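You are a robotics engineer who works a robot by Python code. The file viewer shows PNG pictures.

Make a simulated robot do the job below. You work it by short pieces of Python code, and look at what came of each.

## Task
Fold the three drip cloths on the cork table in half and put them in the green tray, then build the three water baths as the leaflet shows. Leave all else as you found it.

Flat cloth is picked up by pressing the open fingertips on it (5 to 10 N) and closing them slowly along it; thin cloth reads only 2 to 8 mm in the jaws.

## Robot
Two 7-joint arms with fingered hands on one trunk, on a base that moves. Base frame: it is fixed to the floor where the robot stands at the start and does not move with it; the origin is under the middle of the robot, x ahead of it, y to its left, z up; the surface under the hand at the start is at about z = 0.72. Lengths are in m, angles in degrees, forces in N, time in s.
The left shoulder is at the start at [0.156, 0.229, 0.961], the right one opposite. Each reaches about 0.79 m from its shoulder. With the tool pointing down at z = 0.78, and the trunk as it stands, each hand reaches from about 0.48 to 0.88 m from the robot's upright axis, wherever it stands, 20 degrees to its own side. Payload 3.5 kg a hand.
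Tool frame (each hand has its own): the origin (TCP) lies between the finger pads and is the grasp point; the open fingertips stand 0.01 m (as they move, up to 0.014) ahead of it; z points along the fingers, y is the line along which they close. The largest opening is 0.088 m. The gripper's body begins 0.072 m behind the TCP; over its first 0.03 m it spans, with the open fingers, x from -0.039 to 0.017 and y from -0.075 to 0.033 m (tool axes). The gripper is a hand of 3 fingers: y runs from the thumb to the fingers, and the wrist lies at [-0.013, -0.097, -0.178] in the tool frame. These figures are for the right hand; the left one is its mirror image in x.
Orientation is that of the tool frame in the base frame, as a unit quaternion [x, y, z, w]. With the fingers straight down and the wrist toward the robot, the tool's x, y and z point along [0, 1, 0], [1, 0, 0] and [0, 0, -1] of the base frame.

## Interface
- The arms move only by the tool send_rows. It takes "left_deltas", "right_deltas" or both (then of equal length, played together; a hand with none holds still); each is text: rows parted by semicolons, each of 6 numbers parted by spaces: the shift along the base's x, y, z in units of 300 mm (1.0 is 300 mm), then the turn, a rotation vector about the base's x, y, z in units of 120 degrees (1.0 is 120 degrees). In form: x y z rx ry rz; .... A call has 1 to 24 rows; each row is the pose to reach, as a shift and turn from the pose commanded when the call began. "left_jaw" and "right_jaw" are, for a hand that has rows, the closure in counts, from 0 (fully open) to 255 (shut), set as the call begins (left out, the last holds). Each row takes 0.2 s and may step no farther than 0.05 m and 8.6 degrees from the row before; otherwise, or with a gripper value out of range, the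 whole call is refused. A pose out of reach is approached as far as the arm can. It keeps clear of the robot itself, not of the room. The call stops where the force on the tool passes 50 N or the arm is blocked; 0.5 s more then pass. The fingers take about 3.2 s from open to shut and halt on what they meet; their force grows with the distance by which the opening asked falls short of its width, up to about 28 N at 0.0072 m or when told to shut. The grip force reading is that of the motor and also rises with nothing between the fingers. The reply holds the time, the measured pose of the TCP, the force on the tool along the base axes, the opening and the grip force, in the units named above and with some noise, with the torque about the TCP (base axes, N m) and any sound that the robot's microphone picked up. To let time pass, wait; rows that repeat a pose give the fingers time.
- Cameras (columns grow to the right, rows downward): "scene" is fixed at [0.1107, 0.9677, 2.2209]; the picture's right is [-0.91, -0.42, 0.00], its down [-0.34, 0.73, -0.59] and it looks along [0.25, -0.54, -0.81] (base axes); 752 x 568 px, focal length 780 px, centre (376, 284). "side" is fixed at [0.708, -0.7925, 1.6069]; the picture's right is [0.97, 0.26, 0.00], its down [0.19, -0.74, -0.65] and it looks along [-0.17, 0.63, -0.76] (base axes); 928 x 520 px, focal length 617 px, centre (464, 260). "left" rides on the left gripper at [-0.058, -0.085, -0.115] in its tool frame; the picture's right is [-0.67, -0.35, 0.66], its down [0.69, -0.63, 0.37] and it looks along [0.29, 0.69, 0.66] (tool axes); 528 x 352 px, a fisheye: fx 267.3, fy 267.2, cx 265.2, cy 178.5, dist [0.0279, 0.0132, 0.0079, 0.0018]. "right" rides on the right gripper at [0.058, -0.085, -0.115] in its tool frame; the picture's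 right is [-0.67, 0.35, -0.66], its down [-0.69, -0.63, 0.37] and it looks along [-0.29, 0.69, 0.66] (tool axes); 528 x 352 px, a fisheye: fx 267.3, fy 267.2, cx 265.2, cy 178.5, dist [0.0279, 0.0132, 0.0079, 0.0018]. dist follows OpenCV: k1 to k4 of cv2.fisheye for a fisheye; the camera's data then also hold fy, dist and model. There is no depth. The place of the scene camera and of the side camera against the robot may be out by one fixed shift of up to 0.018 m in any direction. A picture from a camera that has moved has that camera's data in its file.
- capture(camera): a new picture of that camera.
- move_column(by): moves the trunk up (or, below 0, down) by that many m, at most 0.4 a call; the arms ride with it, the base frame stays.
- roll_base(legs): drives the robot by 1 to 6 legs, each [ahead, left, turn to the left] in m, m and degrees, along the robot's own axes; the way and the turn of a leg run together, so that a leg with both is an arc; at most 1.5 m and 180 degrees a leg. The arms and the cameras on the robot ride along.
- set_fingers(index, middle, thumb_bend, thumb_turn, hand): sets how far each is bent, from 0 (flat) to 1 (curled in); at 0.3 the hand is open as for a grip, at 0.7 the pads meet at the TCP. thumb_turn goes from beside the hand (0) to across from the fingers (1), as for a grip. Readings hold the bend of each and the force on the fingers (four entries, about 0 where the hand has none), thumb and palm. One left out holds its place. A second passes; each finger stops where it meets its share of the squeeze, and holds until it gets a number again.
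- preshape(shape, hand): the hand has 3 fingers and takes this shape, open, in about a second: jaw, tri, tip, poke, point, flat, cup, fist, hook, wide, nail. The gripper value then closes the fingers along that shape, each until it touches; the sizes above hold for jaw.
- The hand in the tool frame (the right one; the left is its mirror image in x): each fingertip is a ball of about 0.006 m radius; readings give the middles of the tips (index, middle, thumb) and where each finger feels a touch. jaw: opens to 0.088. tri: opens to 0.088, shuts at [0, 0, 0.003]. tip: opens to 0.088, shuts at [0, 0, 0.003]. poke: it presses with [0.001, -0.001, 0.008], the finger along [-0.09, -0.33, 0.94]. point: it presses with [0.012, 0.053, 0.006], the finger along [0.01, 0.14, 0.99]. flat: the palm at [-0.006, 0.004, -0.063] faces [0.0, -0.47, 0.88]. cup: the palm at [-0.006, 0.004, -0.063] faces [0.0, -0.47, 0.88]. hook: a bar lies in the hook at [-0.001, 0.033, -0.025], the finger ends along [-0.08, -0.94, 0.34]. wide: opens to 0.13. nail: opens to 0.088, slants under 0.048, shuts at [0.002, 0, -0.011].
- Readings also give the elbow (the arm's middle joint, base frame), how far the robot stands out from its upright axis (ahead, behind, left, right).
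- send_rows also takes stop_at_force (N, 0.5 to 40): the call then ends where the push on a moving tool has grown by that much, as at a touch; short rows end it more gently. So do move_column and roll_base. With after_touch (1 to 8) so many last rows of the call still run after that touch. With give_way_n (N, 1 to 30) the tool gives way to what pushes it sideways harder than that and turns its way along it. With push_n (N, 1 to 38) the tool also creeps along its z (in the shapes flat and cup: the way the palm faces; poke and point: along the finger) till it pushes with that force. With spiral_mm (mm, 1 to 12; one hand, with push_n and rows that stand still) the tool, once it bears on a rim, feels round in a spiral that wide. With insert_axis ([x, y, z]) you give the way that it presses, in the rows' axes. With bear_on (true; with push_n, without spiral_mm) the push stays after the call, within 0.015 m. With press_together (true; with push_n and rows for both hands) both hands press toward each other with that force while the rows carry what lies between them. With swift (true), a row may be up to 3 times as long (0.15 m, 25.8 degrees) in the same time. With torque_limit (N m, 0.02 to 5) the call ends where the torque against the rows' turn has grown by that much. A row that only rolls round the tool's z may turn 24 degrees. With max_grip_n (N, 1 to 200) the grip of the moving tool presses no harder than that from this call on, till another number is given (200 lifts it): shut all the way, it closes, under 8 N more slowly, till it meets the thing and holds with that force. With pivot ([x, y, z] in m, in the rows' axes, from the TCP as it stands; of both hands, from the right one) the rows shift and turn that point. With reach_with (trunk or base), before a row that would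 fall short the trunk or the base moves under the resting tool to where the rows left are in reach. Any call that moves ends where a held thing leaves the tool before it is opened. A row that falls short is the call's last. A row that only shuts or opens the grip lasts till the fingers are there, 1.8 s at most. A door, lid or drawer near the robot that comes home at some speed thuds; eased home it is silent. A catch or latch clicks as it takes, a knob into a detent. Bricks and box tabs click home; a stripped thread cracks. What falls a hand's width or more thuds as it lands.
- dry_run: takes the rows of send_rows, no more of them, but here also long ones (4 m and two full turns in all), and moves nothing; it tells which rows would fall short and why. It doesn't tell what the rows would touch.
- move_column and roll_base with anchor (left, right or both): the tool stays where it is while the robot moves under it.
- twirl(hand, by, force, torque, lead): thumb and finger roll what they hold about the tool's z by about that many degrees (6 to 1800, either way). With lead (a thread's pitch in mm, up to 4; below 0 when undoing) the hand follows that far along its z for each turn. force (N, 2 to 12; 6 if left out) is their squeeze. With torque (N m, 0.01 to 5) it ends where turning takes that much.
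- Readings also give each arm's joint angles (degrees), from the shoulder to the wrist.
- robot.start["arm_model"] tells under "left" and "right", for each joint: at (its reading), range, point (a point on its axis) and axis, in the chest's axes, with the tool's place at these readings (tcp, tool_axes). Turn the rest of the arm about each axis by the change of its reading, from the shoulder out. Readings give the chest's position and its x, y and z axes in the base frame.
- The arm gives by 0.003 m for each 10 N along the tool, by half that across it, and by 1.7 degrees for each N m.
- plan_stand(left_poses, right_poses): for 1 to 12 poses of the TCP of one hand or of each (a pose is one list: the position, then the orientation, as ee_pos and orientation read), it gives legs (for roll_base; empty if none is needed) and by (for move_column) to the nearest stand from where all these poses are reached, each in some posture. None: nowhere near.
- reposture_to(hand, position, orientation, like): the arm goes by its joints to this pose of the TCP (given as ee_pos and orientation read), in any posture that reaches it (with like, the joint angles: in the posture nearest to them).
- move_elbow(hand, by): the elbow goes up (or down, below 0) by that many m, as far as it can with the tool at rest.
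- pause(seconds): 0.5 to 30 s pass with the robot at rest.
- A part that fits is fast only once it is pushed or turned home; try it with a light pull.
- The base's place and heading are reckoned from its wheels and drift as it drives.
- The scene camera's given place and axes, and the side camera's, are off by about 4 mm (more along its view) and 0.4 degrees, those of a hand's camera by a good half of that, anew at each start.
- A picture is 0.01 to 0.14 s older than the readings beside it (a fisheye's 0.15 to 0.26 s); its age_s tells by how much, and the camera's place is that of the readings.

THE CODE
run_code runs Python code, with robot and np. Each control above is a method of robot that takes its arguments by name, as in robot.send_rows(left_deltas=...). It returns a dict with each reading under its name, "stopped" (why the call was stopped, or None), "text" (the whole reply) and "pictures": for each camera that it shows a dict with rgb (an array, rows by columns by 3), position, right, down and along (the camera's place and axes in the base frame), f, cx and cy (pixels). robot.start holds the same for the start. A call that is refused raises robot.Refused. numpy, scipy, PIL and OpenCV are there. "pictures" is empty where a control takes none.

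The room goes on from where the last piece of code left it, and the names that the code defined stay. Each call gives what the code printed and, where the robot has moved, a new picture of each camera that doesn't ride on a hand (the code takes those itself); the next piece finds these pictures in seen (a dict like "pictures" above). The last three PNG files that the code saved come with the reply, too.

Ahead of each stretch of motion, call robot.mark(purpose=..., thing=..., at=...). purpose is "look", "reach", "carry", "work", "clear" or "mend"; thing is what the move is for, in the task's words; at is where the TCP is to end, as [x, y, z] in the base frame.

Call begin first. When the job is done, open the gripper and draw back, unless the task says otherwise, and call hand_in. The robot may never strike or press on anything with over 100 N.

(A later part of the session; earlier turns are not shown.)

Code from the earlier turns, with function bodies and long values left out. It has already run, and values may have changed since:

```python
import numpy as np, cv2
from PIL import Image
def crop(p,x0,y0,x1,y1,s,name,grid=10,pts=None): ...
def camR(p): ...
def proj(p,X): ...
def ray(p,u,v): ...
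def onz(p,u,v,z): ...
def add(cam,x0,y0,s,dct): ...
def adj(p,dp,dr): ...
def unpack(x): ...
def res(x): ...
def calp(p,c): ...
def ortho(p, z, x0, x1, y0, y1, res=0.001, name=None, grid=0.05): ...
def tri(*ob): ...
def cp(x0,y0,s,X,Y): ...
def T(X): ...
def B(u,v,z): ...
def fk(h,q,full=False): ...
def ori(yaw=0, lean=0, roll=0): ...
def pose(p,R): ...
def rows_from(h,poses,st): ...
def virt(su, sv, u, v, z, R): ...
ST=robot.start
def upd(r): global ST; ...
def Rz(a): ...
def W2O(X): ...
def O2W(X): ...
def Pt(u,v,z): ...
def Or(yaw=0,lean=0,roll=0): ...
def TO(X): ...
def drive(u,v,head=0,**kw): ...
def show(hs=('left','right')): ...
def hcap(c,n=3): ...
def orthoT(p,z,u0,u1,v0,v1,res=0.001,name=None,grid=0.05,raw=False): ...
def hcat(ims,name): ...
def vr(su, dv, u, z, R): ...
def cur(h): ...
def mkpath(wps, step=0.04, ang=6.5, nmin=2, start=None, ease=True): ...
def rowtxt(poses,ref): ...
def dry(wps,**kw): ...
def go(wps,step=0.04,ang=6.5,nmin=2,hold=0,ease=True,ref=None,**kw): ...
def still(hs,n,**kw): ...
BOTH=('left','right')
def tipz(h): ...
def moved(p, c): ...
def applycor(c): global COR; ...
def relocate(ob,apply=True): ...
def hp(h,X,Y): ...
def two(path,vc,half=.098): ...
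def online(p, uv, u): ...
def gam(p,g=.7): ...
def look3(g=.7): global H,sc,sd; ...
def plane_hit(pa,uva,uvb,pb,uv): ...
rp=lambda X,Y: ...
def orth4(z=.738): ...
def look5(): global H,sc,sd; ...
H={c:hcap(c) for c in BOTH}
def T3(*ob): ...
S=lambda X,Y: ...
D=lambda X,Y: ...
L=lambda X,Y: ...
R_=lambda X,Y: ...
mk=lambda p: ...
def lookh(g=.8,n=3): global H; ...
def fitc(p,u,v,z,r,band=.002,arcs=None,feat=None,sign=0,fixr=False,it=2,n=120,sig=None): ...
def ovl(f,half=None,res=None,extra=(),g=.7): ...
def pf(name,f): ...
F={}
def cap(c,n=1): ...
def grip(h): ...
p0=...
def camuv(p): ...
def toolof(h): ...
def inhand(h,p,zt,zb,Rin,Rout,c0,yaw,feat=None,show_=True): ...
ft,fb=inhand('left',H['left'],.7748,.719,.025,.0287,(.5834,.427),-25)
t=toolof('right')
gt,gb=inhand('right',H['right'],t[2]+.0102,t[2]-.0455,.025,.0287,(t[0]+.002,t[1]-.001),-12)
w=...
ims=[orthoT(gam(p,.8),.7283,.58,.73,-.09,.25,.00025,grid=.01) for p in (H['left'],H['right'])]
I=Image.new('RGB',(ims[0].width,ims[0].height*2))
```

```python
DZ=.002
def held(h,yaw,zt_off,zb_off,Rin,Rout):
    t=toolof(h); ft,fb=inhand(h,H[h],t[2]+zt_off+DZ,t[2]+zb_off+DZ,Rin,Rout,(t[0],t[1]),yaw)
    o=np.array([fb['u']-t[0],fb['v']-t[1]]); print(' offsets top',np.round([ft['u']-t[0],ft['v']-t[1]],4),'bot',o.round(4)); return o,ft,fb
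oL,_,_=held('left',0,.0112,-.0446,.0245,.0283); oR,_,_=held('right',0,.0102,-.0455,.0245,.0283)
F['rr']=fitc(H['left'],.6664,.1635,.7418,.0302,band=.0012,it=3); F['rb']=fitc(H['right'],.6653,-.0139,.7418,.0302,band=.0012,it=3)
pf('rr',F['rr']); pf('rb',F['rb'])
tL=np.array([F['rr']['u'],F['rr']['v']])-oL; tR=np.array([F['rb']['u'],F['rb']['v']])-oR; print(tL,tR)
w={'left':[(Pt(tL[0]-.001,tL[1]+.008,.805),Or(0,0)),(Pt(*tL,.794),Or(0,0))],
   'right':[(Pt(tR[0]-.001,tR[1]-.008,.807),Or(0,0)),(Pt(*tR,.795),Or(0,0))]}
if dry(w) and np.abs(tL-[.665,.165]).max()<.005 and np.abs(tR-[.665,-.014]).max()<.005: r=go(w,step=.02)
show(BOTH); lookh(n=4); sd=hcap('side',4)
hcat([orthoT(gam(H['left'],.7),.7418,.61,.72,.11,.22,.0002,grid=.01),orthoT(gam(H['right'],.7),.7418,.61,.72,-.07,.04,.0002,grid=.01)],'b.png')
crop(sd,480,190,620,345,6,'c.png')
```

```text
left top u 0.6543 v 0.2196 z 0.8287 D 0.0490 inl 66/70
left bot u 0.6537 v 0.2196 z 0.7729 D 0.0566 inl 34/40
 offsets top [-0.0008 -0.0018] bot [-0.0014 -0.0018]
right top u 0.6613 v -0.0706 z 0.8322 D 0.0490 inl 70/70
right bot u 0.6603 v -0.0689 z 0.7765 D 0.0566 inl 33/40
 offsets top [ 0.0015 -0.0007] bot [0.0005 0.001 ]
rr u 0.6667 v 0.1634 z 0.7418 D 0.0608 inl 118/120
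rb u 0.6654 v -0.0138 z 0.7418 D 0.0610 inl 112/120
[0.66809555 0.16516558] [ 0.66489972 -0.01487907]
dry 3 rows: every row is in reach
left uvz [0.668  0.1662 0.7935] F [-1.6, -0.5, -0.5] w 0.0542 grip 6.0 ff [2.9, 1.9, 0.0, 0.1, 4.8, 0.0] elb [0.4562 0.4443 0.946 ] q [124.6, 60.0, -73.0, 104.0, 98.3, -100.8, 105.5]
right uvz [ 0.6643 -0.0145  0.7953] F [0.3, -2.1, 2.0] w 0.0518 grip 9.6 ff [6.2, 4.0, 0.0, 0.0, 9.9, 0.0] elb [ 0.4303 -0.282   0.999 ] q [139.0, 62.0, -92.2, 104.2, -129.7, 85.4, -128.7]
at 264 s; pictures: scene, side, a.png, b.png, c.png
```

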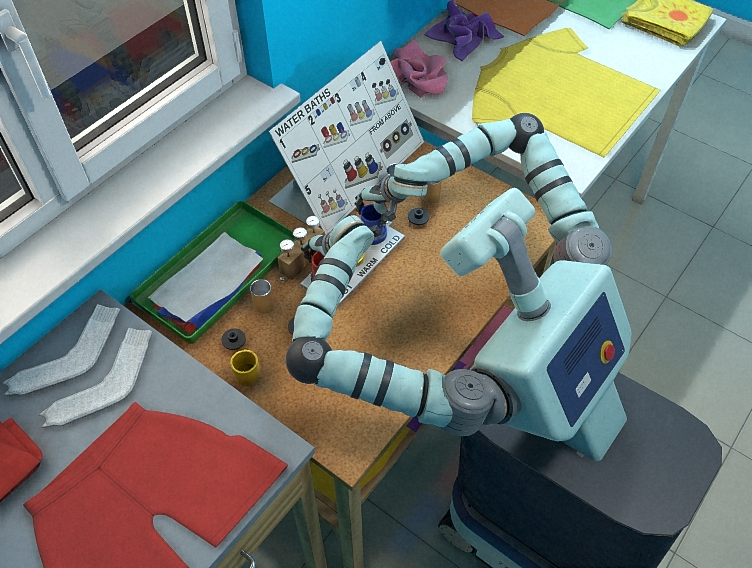

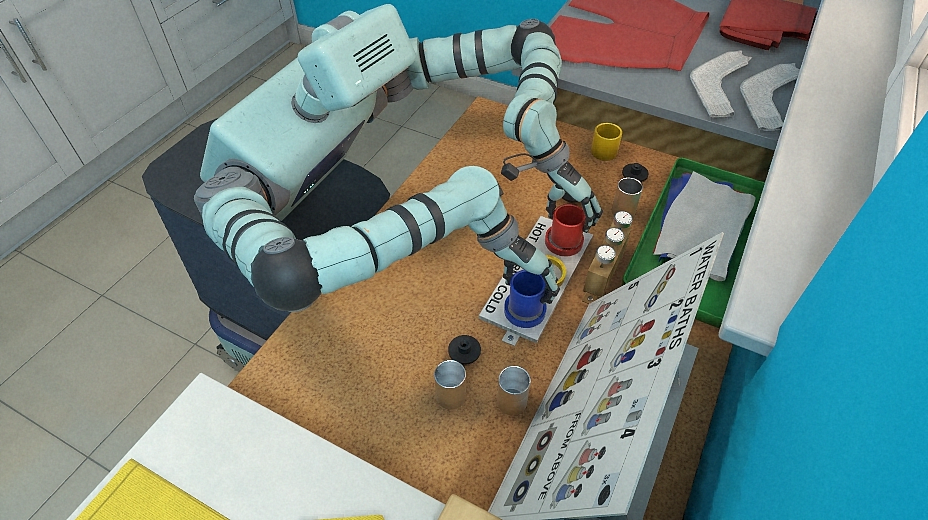

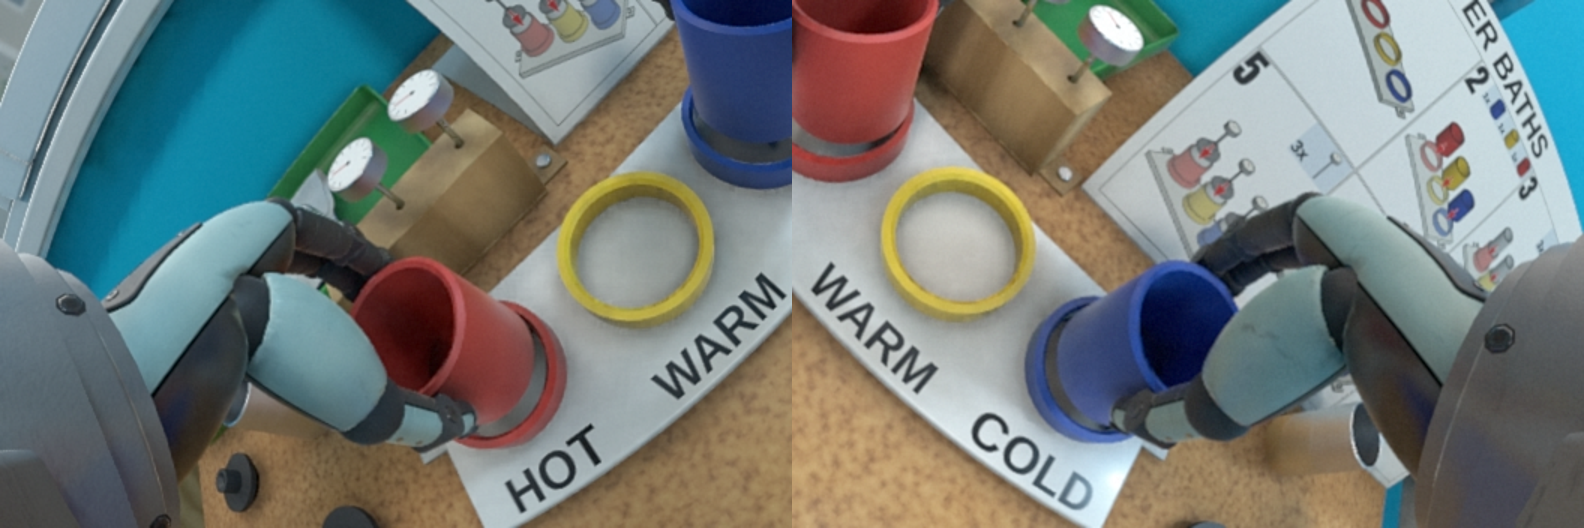

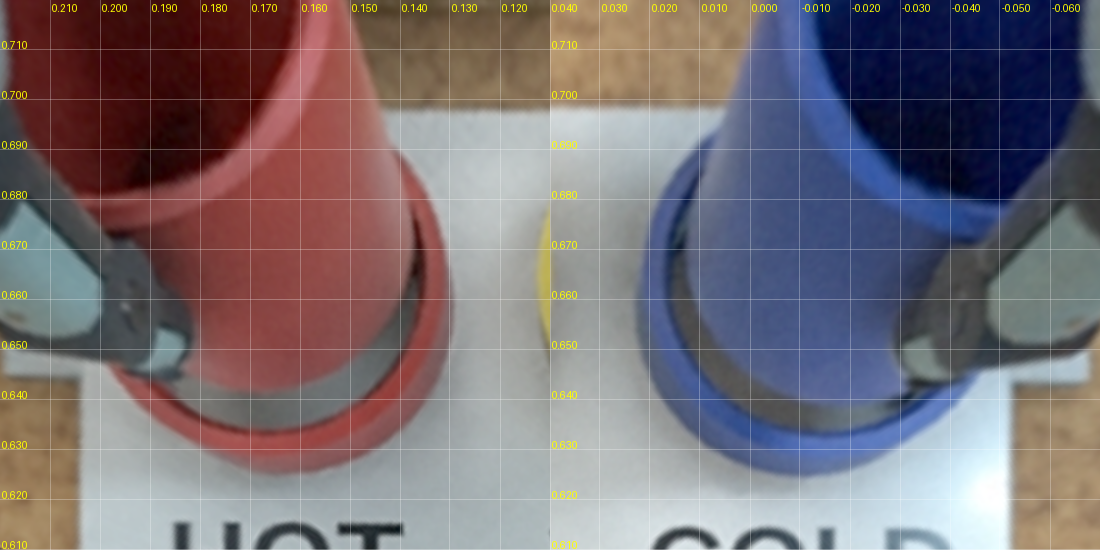

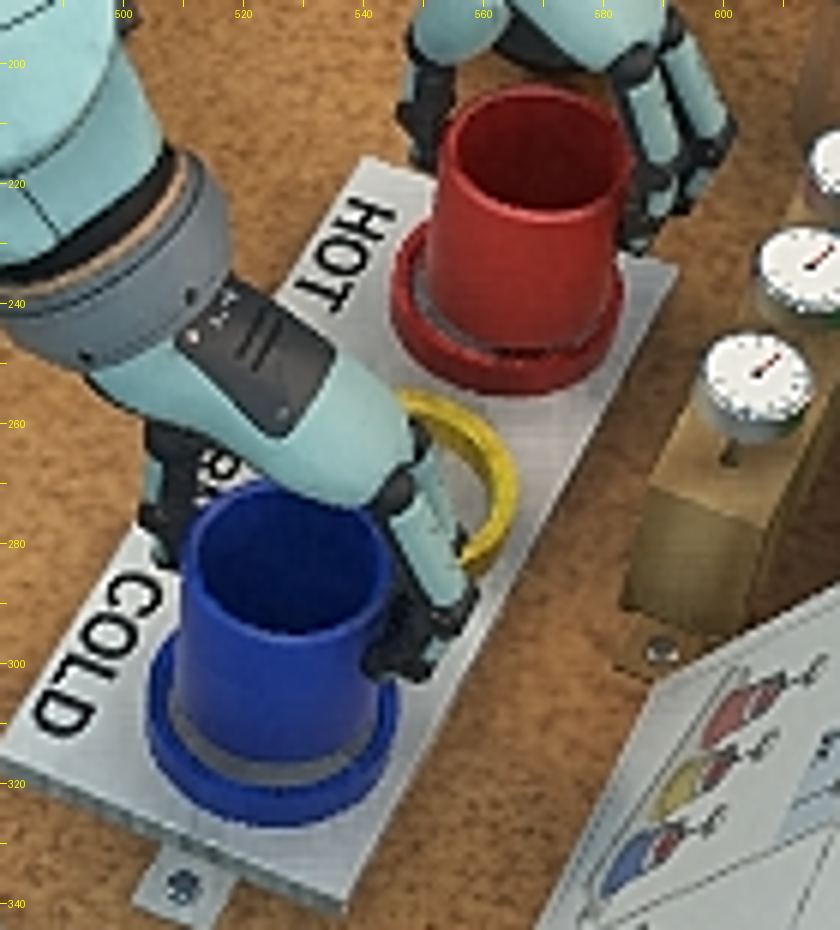

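```python
oL,_,bL=held('left',0,.0112,-.0446,.0245,.0283); oR,_,bR=held('right',0,.0102,-.0455,.0245,.0283)
a=fitc(H['left'],.664,.165,.7418,.0304,band=.0015,it=3,arcs=[(160,280)],fixr=True,n=180); pf('rr',a)
b=fitc(H['right'],.664,-.014,.7418,.0304,band=.0015,it=3,arcs=[(80,200)],fixr=True,n=180); pf('rb',b)
print('err L',bL['u']-a['u'],bL['v']-a['v'],'err R',bR['u']-b['u'],bR['v']-b['v'])
s1=fitc(sd,.667,.165,toolof('left')[2]+.0112,.0247,band=.003,it=3); pf('red top side',s1)
s2=fitc(sd,.666,-.015,toolof('right')[2]+.0102,.0247,band=.003,it=3); pf('blue top side',s2)
s3=fitc(sd,.664,.077,.7398,.0304,band=.002,it=3,arcs=[(-70,90)]); pf('yel ring side',s3)
# cross views
x1=fitc(H['right'],.666,.167,toolof('left')[2]-.0446+DZ,.0283,band=.003,it=3,arcs=[(200,330)],fixr=True,n=180); pf('red bot from R',x1)
x2=fitc(H['right'],.666,.169,.7418,.0304,band=.002,it=3,arcs=[(200,310)],fixr=True,n=180); pf('rr from R',x2)
x3=fitc(H['left'],.666,-.017,toolof('right')[2]-.0455+DZ,.0283,band=.003,it=3,arcs=[(30,150)],fixr=True,n=180); pf('blue bot from L',x3)
x4=fitc(H['left'],.666,-.017,.7418,.0304,band=.002,it=3,arcs=[(50,150)],fixr=True,n=180); pf('rb from L',x4)
hcat([ovl(a),ovl(b),ovl(s1),ovl(s2)],'b.png'); hcat([ovl(x) for x in (x1,x2,x3,x4)],'c.png')
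```

```text
left top u 0.6677 v 0.1646 z 0.8067 D 0.0490 inl 64/70
left bot u 0.6675 v 0.1641 z 0.7509 D 0.0566 inl 40/40
 offsets top [-0.0003 -0.0016] bot [-0.0005 -0.0021]
right top u 0.6657 v -0.0151 z 0.8075 D 0.0490 inl 69/70
right bot u 0.6644 v -0.0136 z 0.7518 D 0.0566 inl 35/40
 offsets top [ 0.0014 -0.0006] bot [0.0001 0.0009]
rr u 0.6648 v 0.1652 z 0.7418 D 0.0608 inl 39/61
rb u 0.6634 v -0.0136 z 0.7418 D 0.0608 inl 42/61
err L 0.0026553500396556684 -0.0010833237674168494 err R 0.001063500845184806 -9.604130888780753e-05
red top side u 0.6675 v 0.1646 z 0.8047 D 0.0498 inl 87/120
blue top side u 0.6643 v -0.0137 z 0.8055 D 0.0506 inl 80/120
yel ring side u 0.6633 v 0.0776 z 0.7398 D 0.0615 inl 34/54
red bot from R u 0.6664 v 0.1640 z 0.7509 D 0.0566 inl 28/66
rr from R u 0.6653 v 0.1667 z 0.7418 D 0.0608 inl 33/56
blue bot from L u 0.6641 v -0.0143 z 0.7518 D 0.0566 inl 53/60
rb from L u 0.6655 v -0.0153 z 0.7418 D 0.0608 inl 11/51
at 264 s; pictures: b.png, c.png
```

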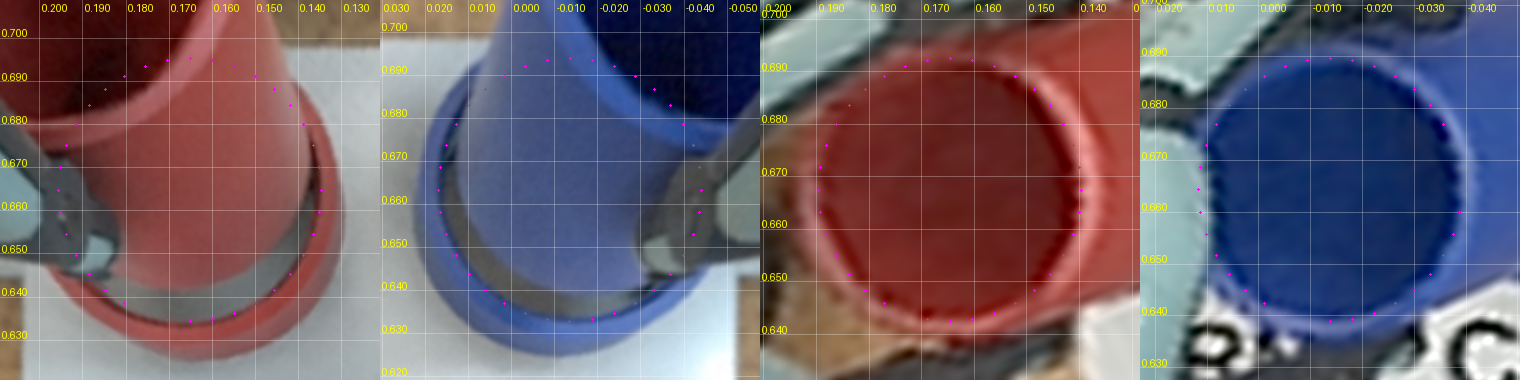

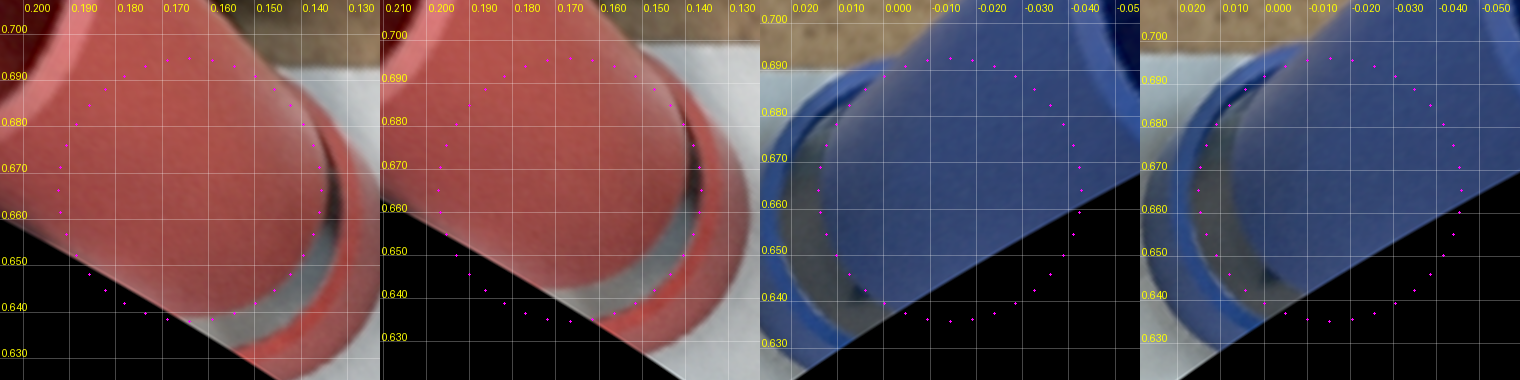

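```python
HBb=dict(H)
w={'left':[(Pt(.665,.1682,.789),Or(0,0)),(Pt(.665,.1682,.7725),Or(0,0))],
   'right':[(Pt(.6633,-.0145,.790),Or(0,0)),(Pt(.6633,-.0145,.7733),Or(0,0))]}
r=go(w,step=.005,stop_at_force=6)
show(BOTH); grip('left'); grip('right'); lookh(n=3); sd=hcap('side',4); crop(sd,480,190,620,345,6,'c.png')
```

```text
STOPPED: stopped in row 6 (left hand): the force on the tool changed by as much as was asked; the commanded pose now lies on the row's line, as far along as the tool got
left uvz [0.6646 0.1676 0.7749] F [-0.8, 0.1, 2.9] w 0.0539 grip 5.7 ff [3.2, 2.1, 0.1, 0.1, 5.1, 0.0] elb [0.4569 0.4465 0.937 ] q [122.7, 60.0, -73.7, 105.4, 96.2, -99.8, 106.5]
right uvz [ 0.6638 -0.0149  0.7757] F [-0.2, 0.2, 5.2] w 0.0518 grip 10.0 ff [5.9, 3.8, 0.0, 0.0, 9.6, 0.0] elb [ 0.4336 -0.2834  0.99  ] q [136.8, 61.8, -92.7, 105.1, -131.6, 83.8, -126.3]
left w 0.0539 F 5.7 ff [3.2, 2.1, 0.1, 0.1, 5.1, 0.0] tips [[-0.0059, 0.0334, 0.0038], [0.009, 0.0319, 0.0043], [0.0011, -0.032, 0.0025]] touch [[-0.0036, 0.0297, 0.004], [0.0076, 0.0279, 0.0041], [-0.0008, -0.028, 0.0026]] bend [0.45, 0.46, 0.45, 1.0]
right w 0.0518 F 10.0 ff [5.9, 3.8, 0.0, 0.0, 9.6, 0.0] tips [[0.0052, 0.032, 0.0034], [-0.0095, 0.0309, 0.0031], [0.0012, -0.0316, 0.0031]] touch [[0.0036, 0.0286, 0.0032], [-0.0081, 0.0279, 0.0033], [0.0004, -0.0282, 0.003]] bend [0.46, 0.46, 0.47, 0.99]
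at 267 s; pictures: scene, side, a.png, c.png
```

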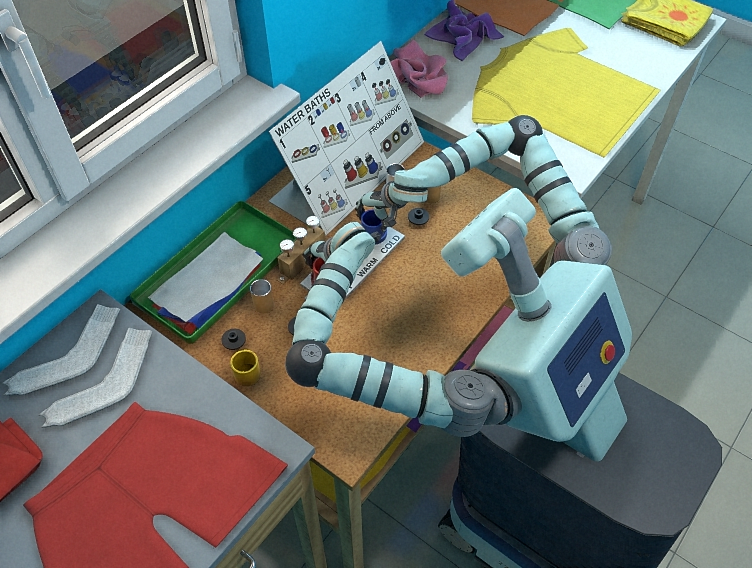

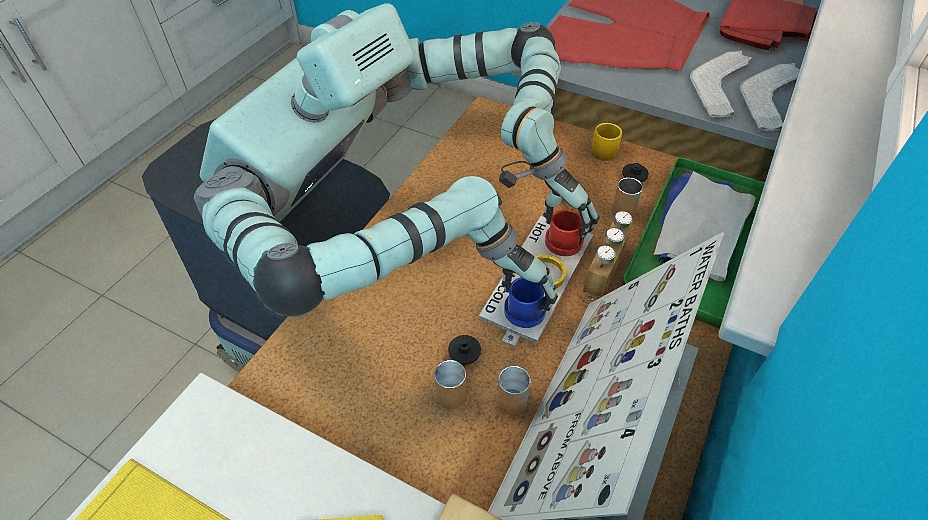

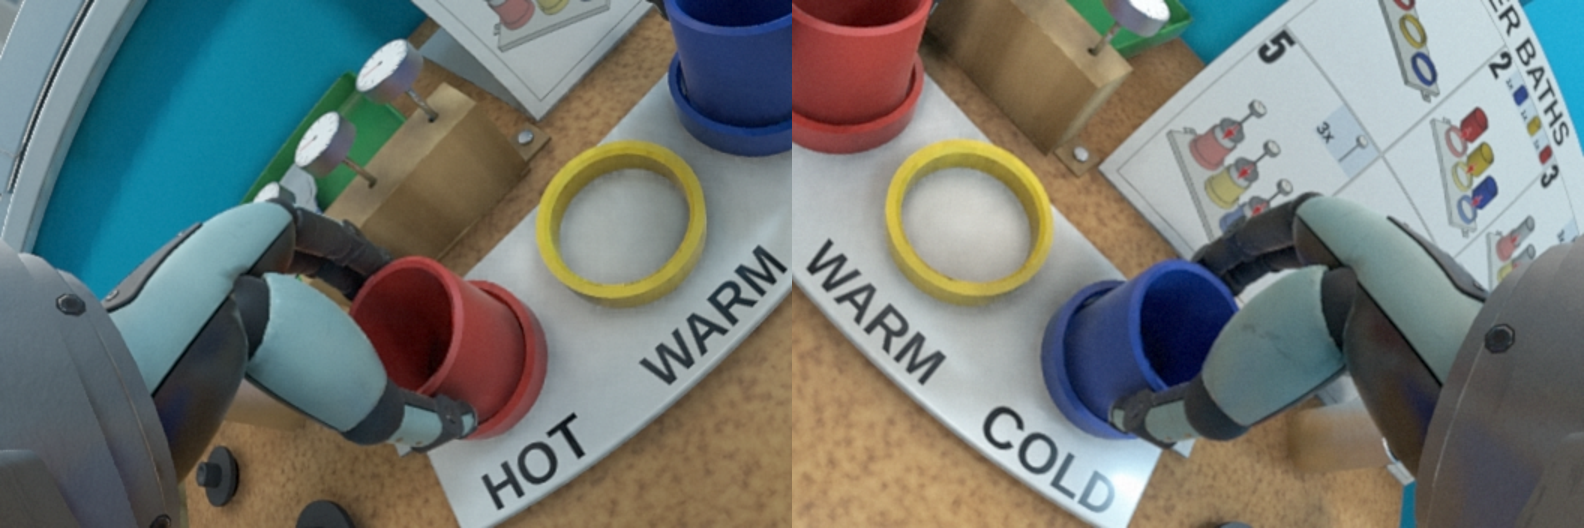

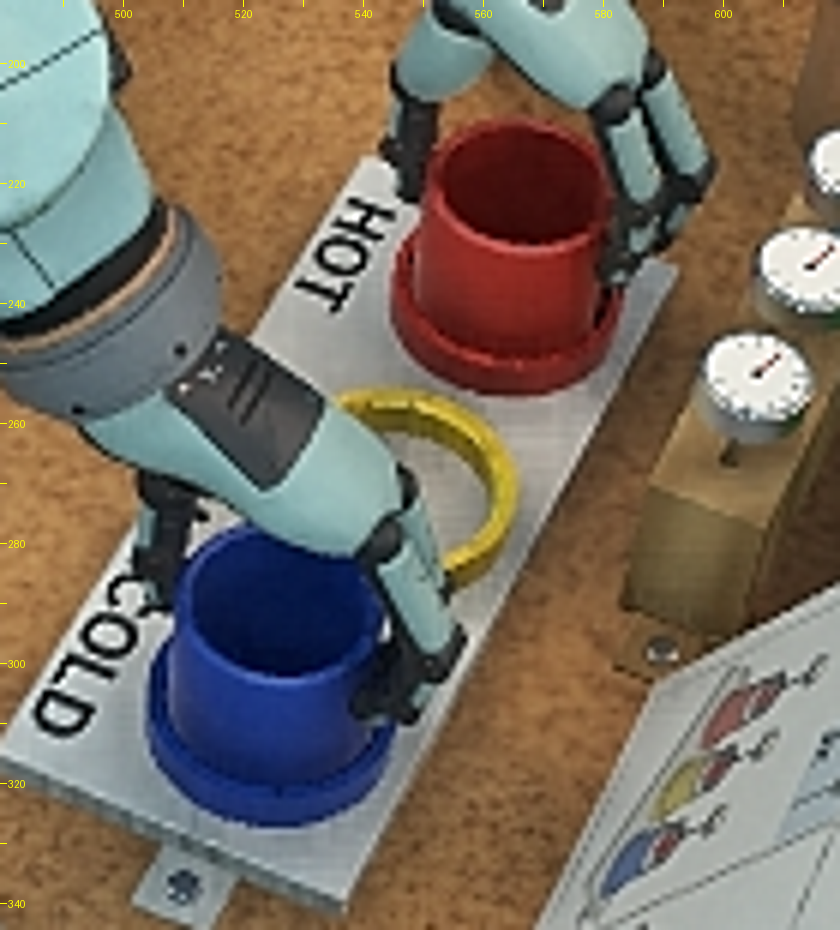

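```python
HBc=dict(H)
robot.mark(purpose='clear',thing='red and blue sleeves',at=[float(x) for x in Pt(.664,.168,.82)])
r=still(BOTH,2,left_jaw=45,right_jaw=45)
robot.mark(purpose='reach',thing='yellow sleeve',at=[float(x) for x in Pt(.6413,.467,.7635)])
w={'left':[(Pt(.6645,.168,.805),Or(0,0)),(Pt(.655,.215,.835),Or(0,0)),(Pt(.635,.38,.835),Or(0,0)),(Pt(.626,.466,.822),Or(0,0))],
   'right':[(Pt(.6638,-.015,.806),Or(0,0)),(Pt(.655,-.05,.835),Or(0,0)),(Pt(.63,-.15,.842),Or(-5,0)),(Pt(.612,-.21,.835),Or(-8,0))]}
if dry(w): r=go(w,left_jaw=15,right_jaw=40)
show(BOTH); lookh(n=4); sd=hcap('side',4)
F['yel']=fitc(H['left'],.6413,.467,.7748+DZ,.0245,band=.003,it=3); pf('yel',F['yel'])
lum=lambda im: im.mean(2)
F['c1']=fitc(H['right'],.6265,-.212,.7885+DZ,.0228,band=.002,it=3,feat=lum,sign=2); pf('c1',F['c1'])
F['c2']=fitc(H['right'],.716,-.177,.7885+DZ,.0228,band=.002,it=3,feat=lum,sign=2); pf('c2',F['c2'])
for k,(u,v,z,r_) in dict(yel=(.6413,.467,.775,.025),red=(.664,.167,.786,.025),blu=(.664,-.014,.786,.025)).items():
    F[k+'S']=fitc(sd,u,v,z,r_,band=.003,it=3); pf(k+' side',F[k+'S'])
hcat([ovl(F[k]) for k in ('yel','c1','c2','redS')],'b.png')
```

```text
dry 10 rows: every row is in reach
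left uvz [0.6264 0.4667 0.8216] F [-1.0, -0.4, -0.5] w 0.084 grip 0.1 ff [0.1, 0.0, 0.0, 0.0, 0.0, 0.0] elb [0.2647 0.5965 0.958 ] q [106.8, 107.7, -62.0, 107.8, 110.3, -76.7, 54.7]
right uvz [ 0.6126 -0.2098  0.8352] F [-0.2, 1.5, 1.0] w 0.0749 grip 0.0 ff [0.1, 0.0, 0.0, 0.0, 0.1, 0.1] elb [ 0.3032 -0.4067  0.987 ] q [141.4, 96.3, -92.1, 117.2, -125.6, 88.2, -144.8]
yel u 0.6423 v 0.4675 z 0.7768 D 0.0496 inl 119/120
c1 u 0.6259 v -0.2133 z 0.7905 D 0.0460 inl 92/120
c2 u 0.7153 v -0.1784 z 0.7905 D 0.0458 inl 92/120
yel side u 0.6414 v 0.4675 z 0.7750 D 0.0497 inl 90/120
red side u 0.6637 v 0.1670 z 0.7860 D 0.0499 inl 96/120
blu side u 0.6628 v -0.0137 z 0.7860 D 0.0504 inl 97/120
at 271 s; pictures: scene, side, a.png, b.png
```

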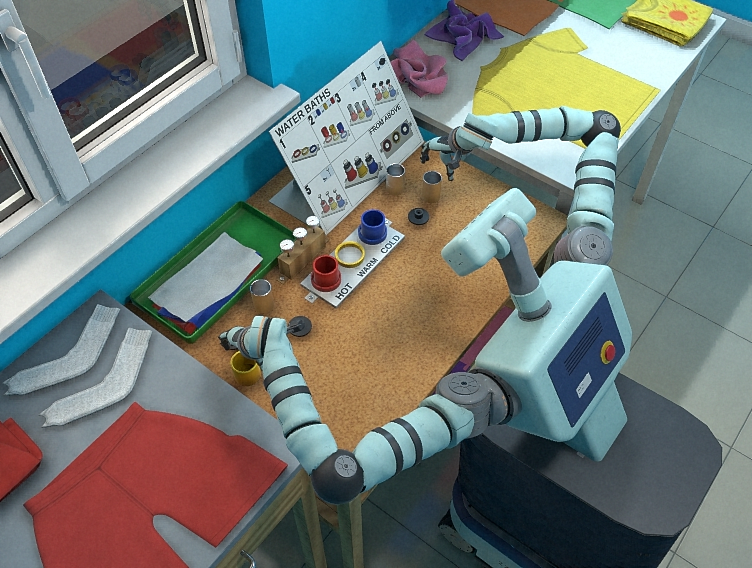

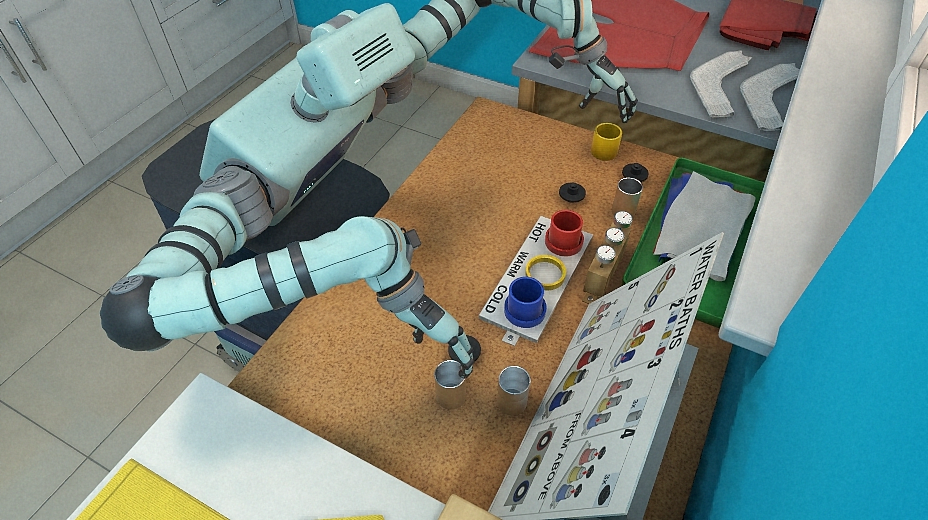

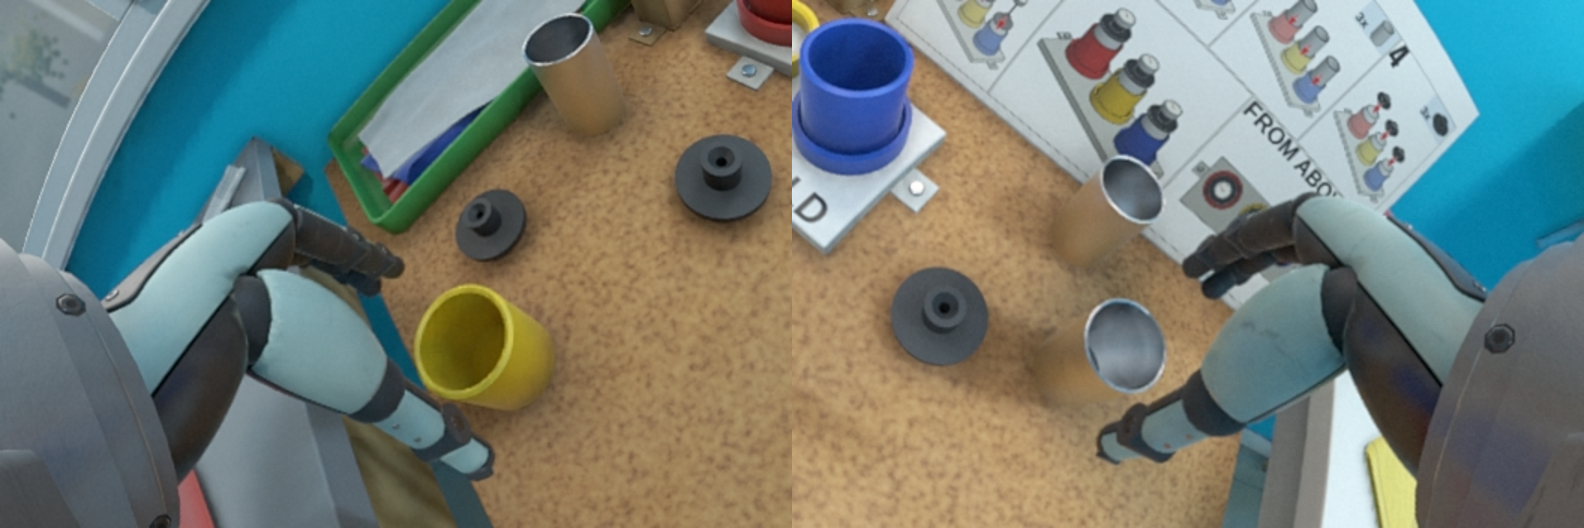

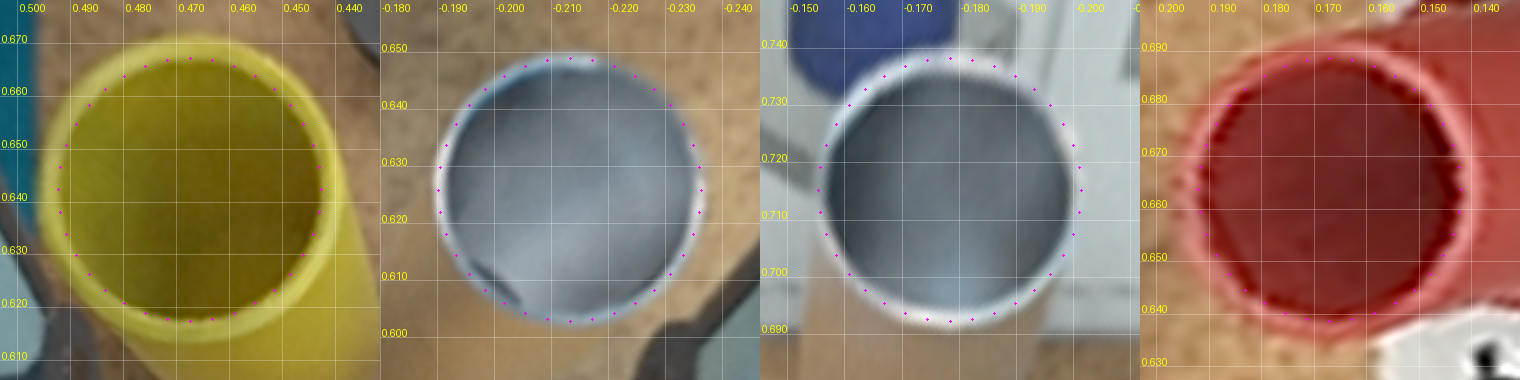

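```python
HBd=dict(H)
w={'left':[(Pt(.640,.4675,.797),Or(0,0)),(Pt(.642,.4675,.782),Or(0,0)),(Pt(.642,.4675,.7635),Or(0,0))]}
r=go(w,step=.025,left_jaw=30)
r=still(['left'],2,left_jaw=104,max_grip_n=6)
show(['left']); grip('left'); H['left']=hcap('left',3)
zg=toolof('left')[2]; ZT,ZB=.7748-zg,.719-zg
o,ft,fb=held('left',0,ZT,ZB,.0245,.0283)
ok=ST['left_width']>.05 and min(ST['left_finger forces'][:2])>.8 and np.abs(o).max()<.004
if ok:
    robot.mark(purpose='carry',thing='yellow sleeve',at=[float(x) for x in Pt(.664,.077,.775)])
    w={'left':[(Pt(.642,.465,.795),Or(0,0)),(Pt(.64,.39,.835),Or(0,0)),(Pt(.648,.26,.852),Or(0,0)),(Pt(.66,.13,.85),Or(0,0)),(Pt(.6645,.083,.83),Or(0,0)),(Pt(.665,.078,.797),Or(0,0))]}
    if dry(w): r=go(w,step=.03)
show(['left']); grip('left'); lookh(n=4); sd=hcap('side',5)
hcat([orthoT(gam(H['left'],.7),.7418,.61,.72,.02,.13,.0002,grid=.01),crop(sd,500,215,600,315,5.5,'t1.png')],'b.png')
```

```text
left uvz [0.6414 0.4667 0.763 ] F [-0.6, -0.7, 1.6] w 0.0577 grip 4.1 ff [0.5, 0.0, 0.1, 0.1, 0.3, 0.0] elb [0.2769 0.5968 0.947 ] q [100.0, 105.4, -64.8, 107.8, 101.6, -66.0, 53.6]
left w 0.0577 F 4.1 ff [0.5, 0.0, 0.1, 0.1, 0.3, 0.0] tips [[-0.0056, 0.0333, 0.0039], [0.0091, 0.034, 0.0027], [-0.0004, -0.0352, 0.0033]] touch [[-0.0035, 0.0281, 0.004], None, None] bend [0.45, 0.45, 0.43, 0.99]
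left top u 0.6414 v 0.4656 z 0.7768 D 0.0490 inl 60/70
left bot u 0.6406 v 0.4654 z 0.7210 D 0.0566 inl 24/40
 offsets top [ 0.     -0.0011] bot [-0.0008 -0.0013]
left uvz [0.6414 0.4667 0.763 ] F [-0.6, -0.7, 1.6] w 0.0577 grip 4.1 ff [0.5, 0.0, 0.1, 0.1, 0.3, 0.0] elb [0.2769 0.5968 0.947 ] q [100.0, 105.4, -64.8, 107.8, 101.6, -66.0, 53.6]
left w 0.0577 F 4.1 ff [0.5, 0.0, 0.1, 0.1, 0.3, 0.0] tips [[-0.0056, 0.0333, 0.0039], [0.0091, 0.034, 0.0027], [-0.0004, -0.0352, 0.0033]] touch [[-0.0035, 0.0281, 0.004], None, None] bend [0.45, 0.45, 0.43, 0.99]
at 273 s; pictures: scene, side, a.png, t1.png, b.png
```

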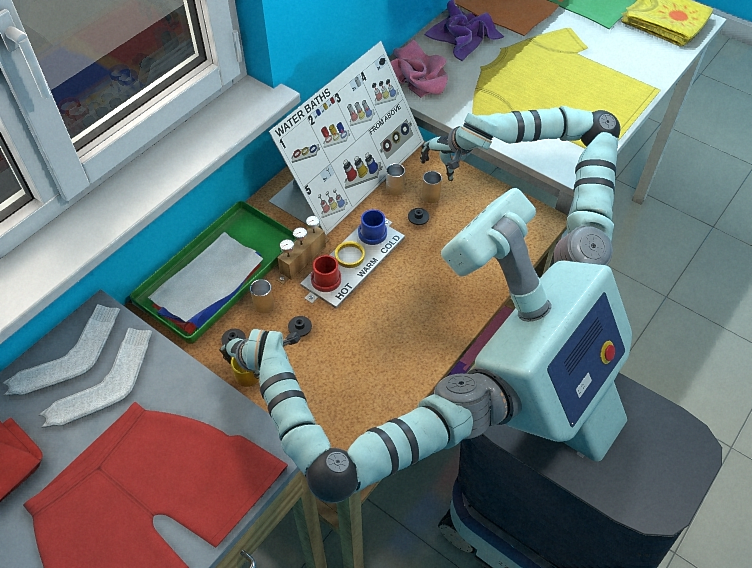

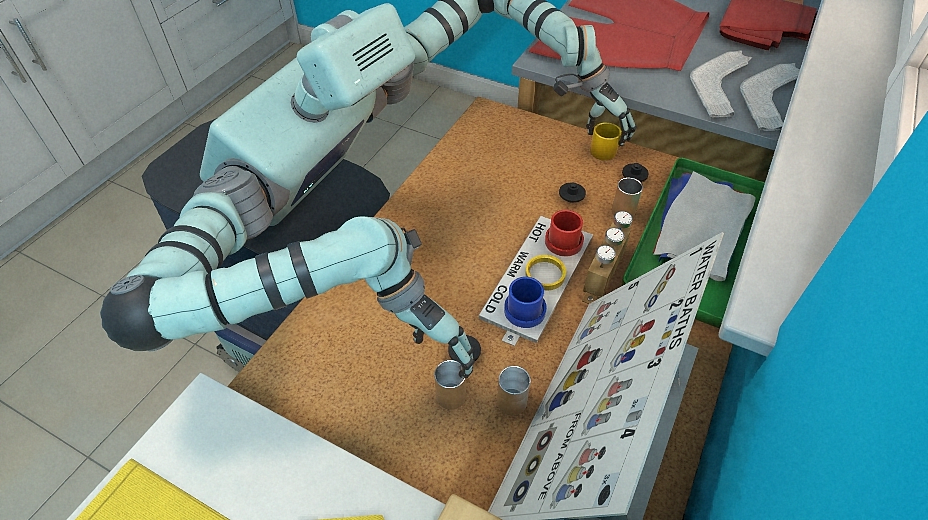

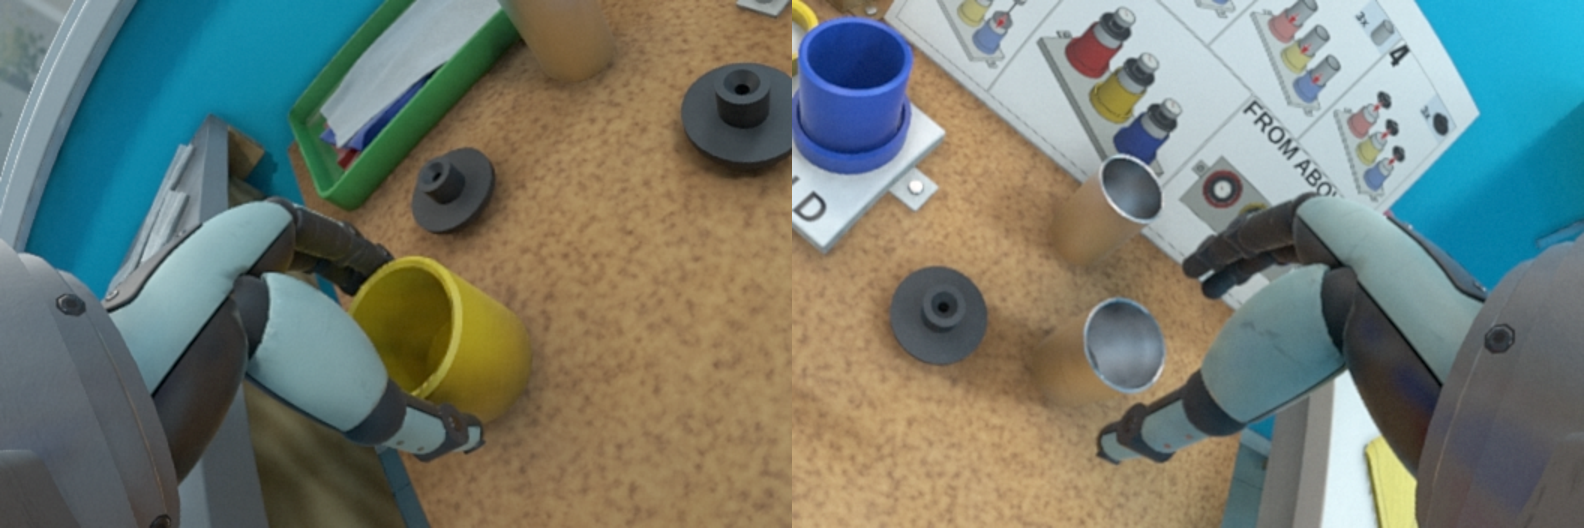

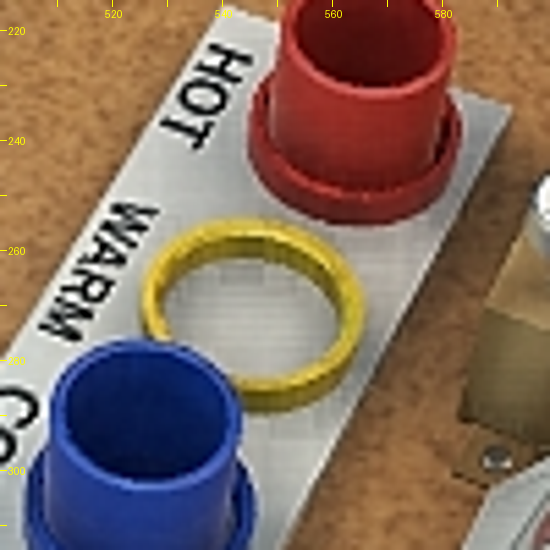

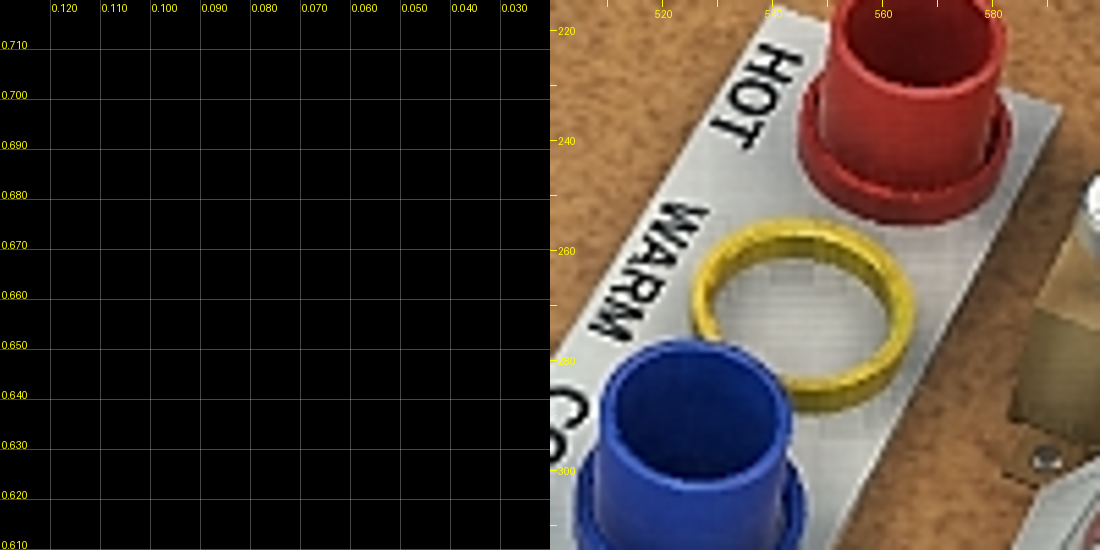

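```python
def rd():
    global ST
    ST=robot.capture(camera='side'); return ST
rd(); grip('left')
if min(ST['left_finger forces'][:2])<1.2:
    r=still(['left'],2,left_jaw=114,max_grip_n=6); grip('left')
H['left']=hcap('left',3)
o,ft,fb=held('left',0,ZT,ZB,.0245,.0283)
ok=ST['left_width']>.05 and min(ST['left_finger forces'][:2])>.8 and np.abs(o).max()<.004
if ok:
    robot.mark(purpose='carry',thing='yellow sleeve',at=[float(x) for x in Pt(.664,.077,.775)])
    w={'left':[(Pt(.642,.465,.795),Or(0,0)),(Pt(.64,.39,.835),Or(0,0)),(Pt(.648,.26,.852),Or(0,0)),(Pt(.66,.13,.85),Or(0,0)),(Pt(.6645,.083,.83),Or(0,0)),(Pt(.665,.078,.797),Or(0,0))]}
    if dry(w): r=go(w,step=.03)
show(['left']); grip('left'); lookh(n=4); sd=hcap('side',5)
hcat([orthoT(gam(H['left'],.7),.7418,.61,.72,.02,.13,.0002,grid=.01),crop(sd,500,215,600,315,5.5,'t1.png')],'b.png')
```

```text
Traceback (most recent call last):
  File "code113", line 4, in <module>
    rd(); grip('left')
          ~~~~^^^^^^^^
  File "code103", line 1, in grip
    def grip(h): print(h,'w',ST[h+'_width'],'F',ST[h+'_gripper_force'],'ff',ST[h+'_finger forces'],'tips',ST[h+'_fingertips'],'touch',ST.get(h+'_touch'),'bend',ST[h+'_bend'])
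                             ~~^^^^^^^^^^^^
KeyError: 'left_width'
at 273 s; pictures: none, as the robot has not moved
```

```python
ST=r
r=still(['left'],2,left_jaw=114,max_grip_n=6); grip('left')
H['left']=hcap('left',3)
o,ft,fb=held('left',0,ZT,ZB,.0245,.0283)
ok=ST['left_width']>.05 and min(ST['left_finger forces'][:2])>.8 and np.abs(o).max()<.004
if ok:
    robot.mark(purpose='carry',thing='yellow sleeve',at=[float(x) for x in Pt(.664,.077,.775)])
    w={'left':[(Pt(.642,.465,.795),Or(0,0)),(Pt(.64,.39,.835),Or(0,0)),(Pt(.648,.26,.852),Or(0,0)),(Pt(.66,.13,.85),Or(0,0)),(Pt(.6645,.083,.83),Or(0,0)),(Pt(.665,.078,.797),Or(0,0))]}
    if dry(w): r=go(w,step=.03)
show(['left']); grip('left'); lookh(n=4); sd=hcap('side',5)
hcat([orthoT(gam(H['left'],.7),.7418,.61,.72,.02,.13,.0002,grid=.01),crop(sd,500,215,600,315,5.5,'t1.png')],'b.png')
```

```text
left w 0.0539 F 6.1 ff [3.1, 1.4, 0.1, 0.0, 4.3, 0.1] tips [[-0.0048, 0.0327, 0.0049], [0.0095, 0.0324, 0.0036], [-0.0003, -0.0317, 0.0029]] touch [[-0.005, 0.0295, 0.0035], [0.0082, 0.0281, 0.0047], [-0.0005, -0.0278, 0.0036]] bend [0.45, 0.46, 0.45, 1.0]
left top u 0.6410 v 0.4657 z 0.7768 D 0.0490 inl 59/70
left bot u 0.6400 v 0.4655 z 0.7210 D 0.0566 inl 26/40
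 offsets top [-0.0004 -0.001 ] bot [-0.0014 -0.0012]
dry 13 rows: every row is in reach
left uvz [0.6655 0.0784 0.7975] F [-1.0, -1.1, -0.5] w 0.0514 grip 5.9 ff [3.2, 1.8, 0.0, 0.1, 5.1, 0.0] elb [0.4803 0.3654 0.953 ] q [129.2, 45.0, -74.9, 93.8, 99.8, -104.8, 111.8]
left w 0.0514 F 5.9 ff [3.2, 1.8, 0.0, 0.1, 5.1, 0.0] tips [[-0.0048, 0.0327, 0.0049], [0.0089, 0.0325, 0.0029], [0.0003, -0.0318, 0.0017]] touch [[-0.0047, 0.0292, 0.0041], [0.0075, 0.027, 0.0039], [-0.0012, -0.0285, 0.0023]] bend [0.45, 0.47, 0.48, 0.99]
at 278 s; pictures: scene, side, a.png, t1.png, b.png
```

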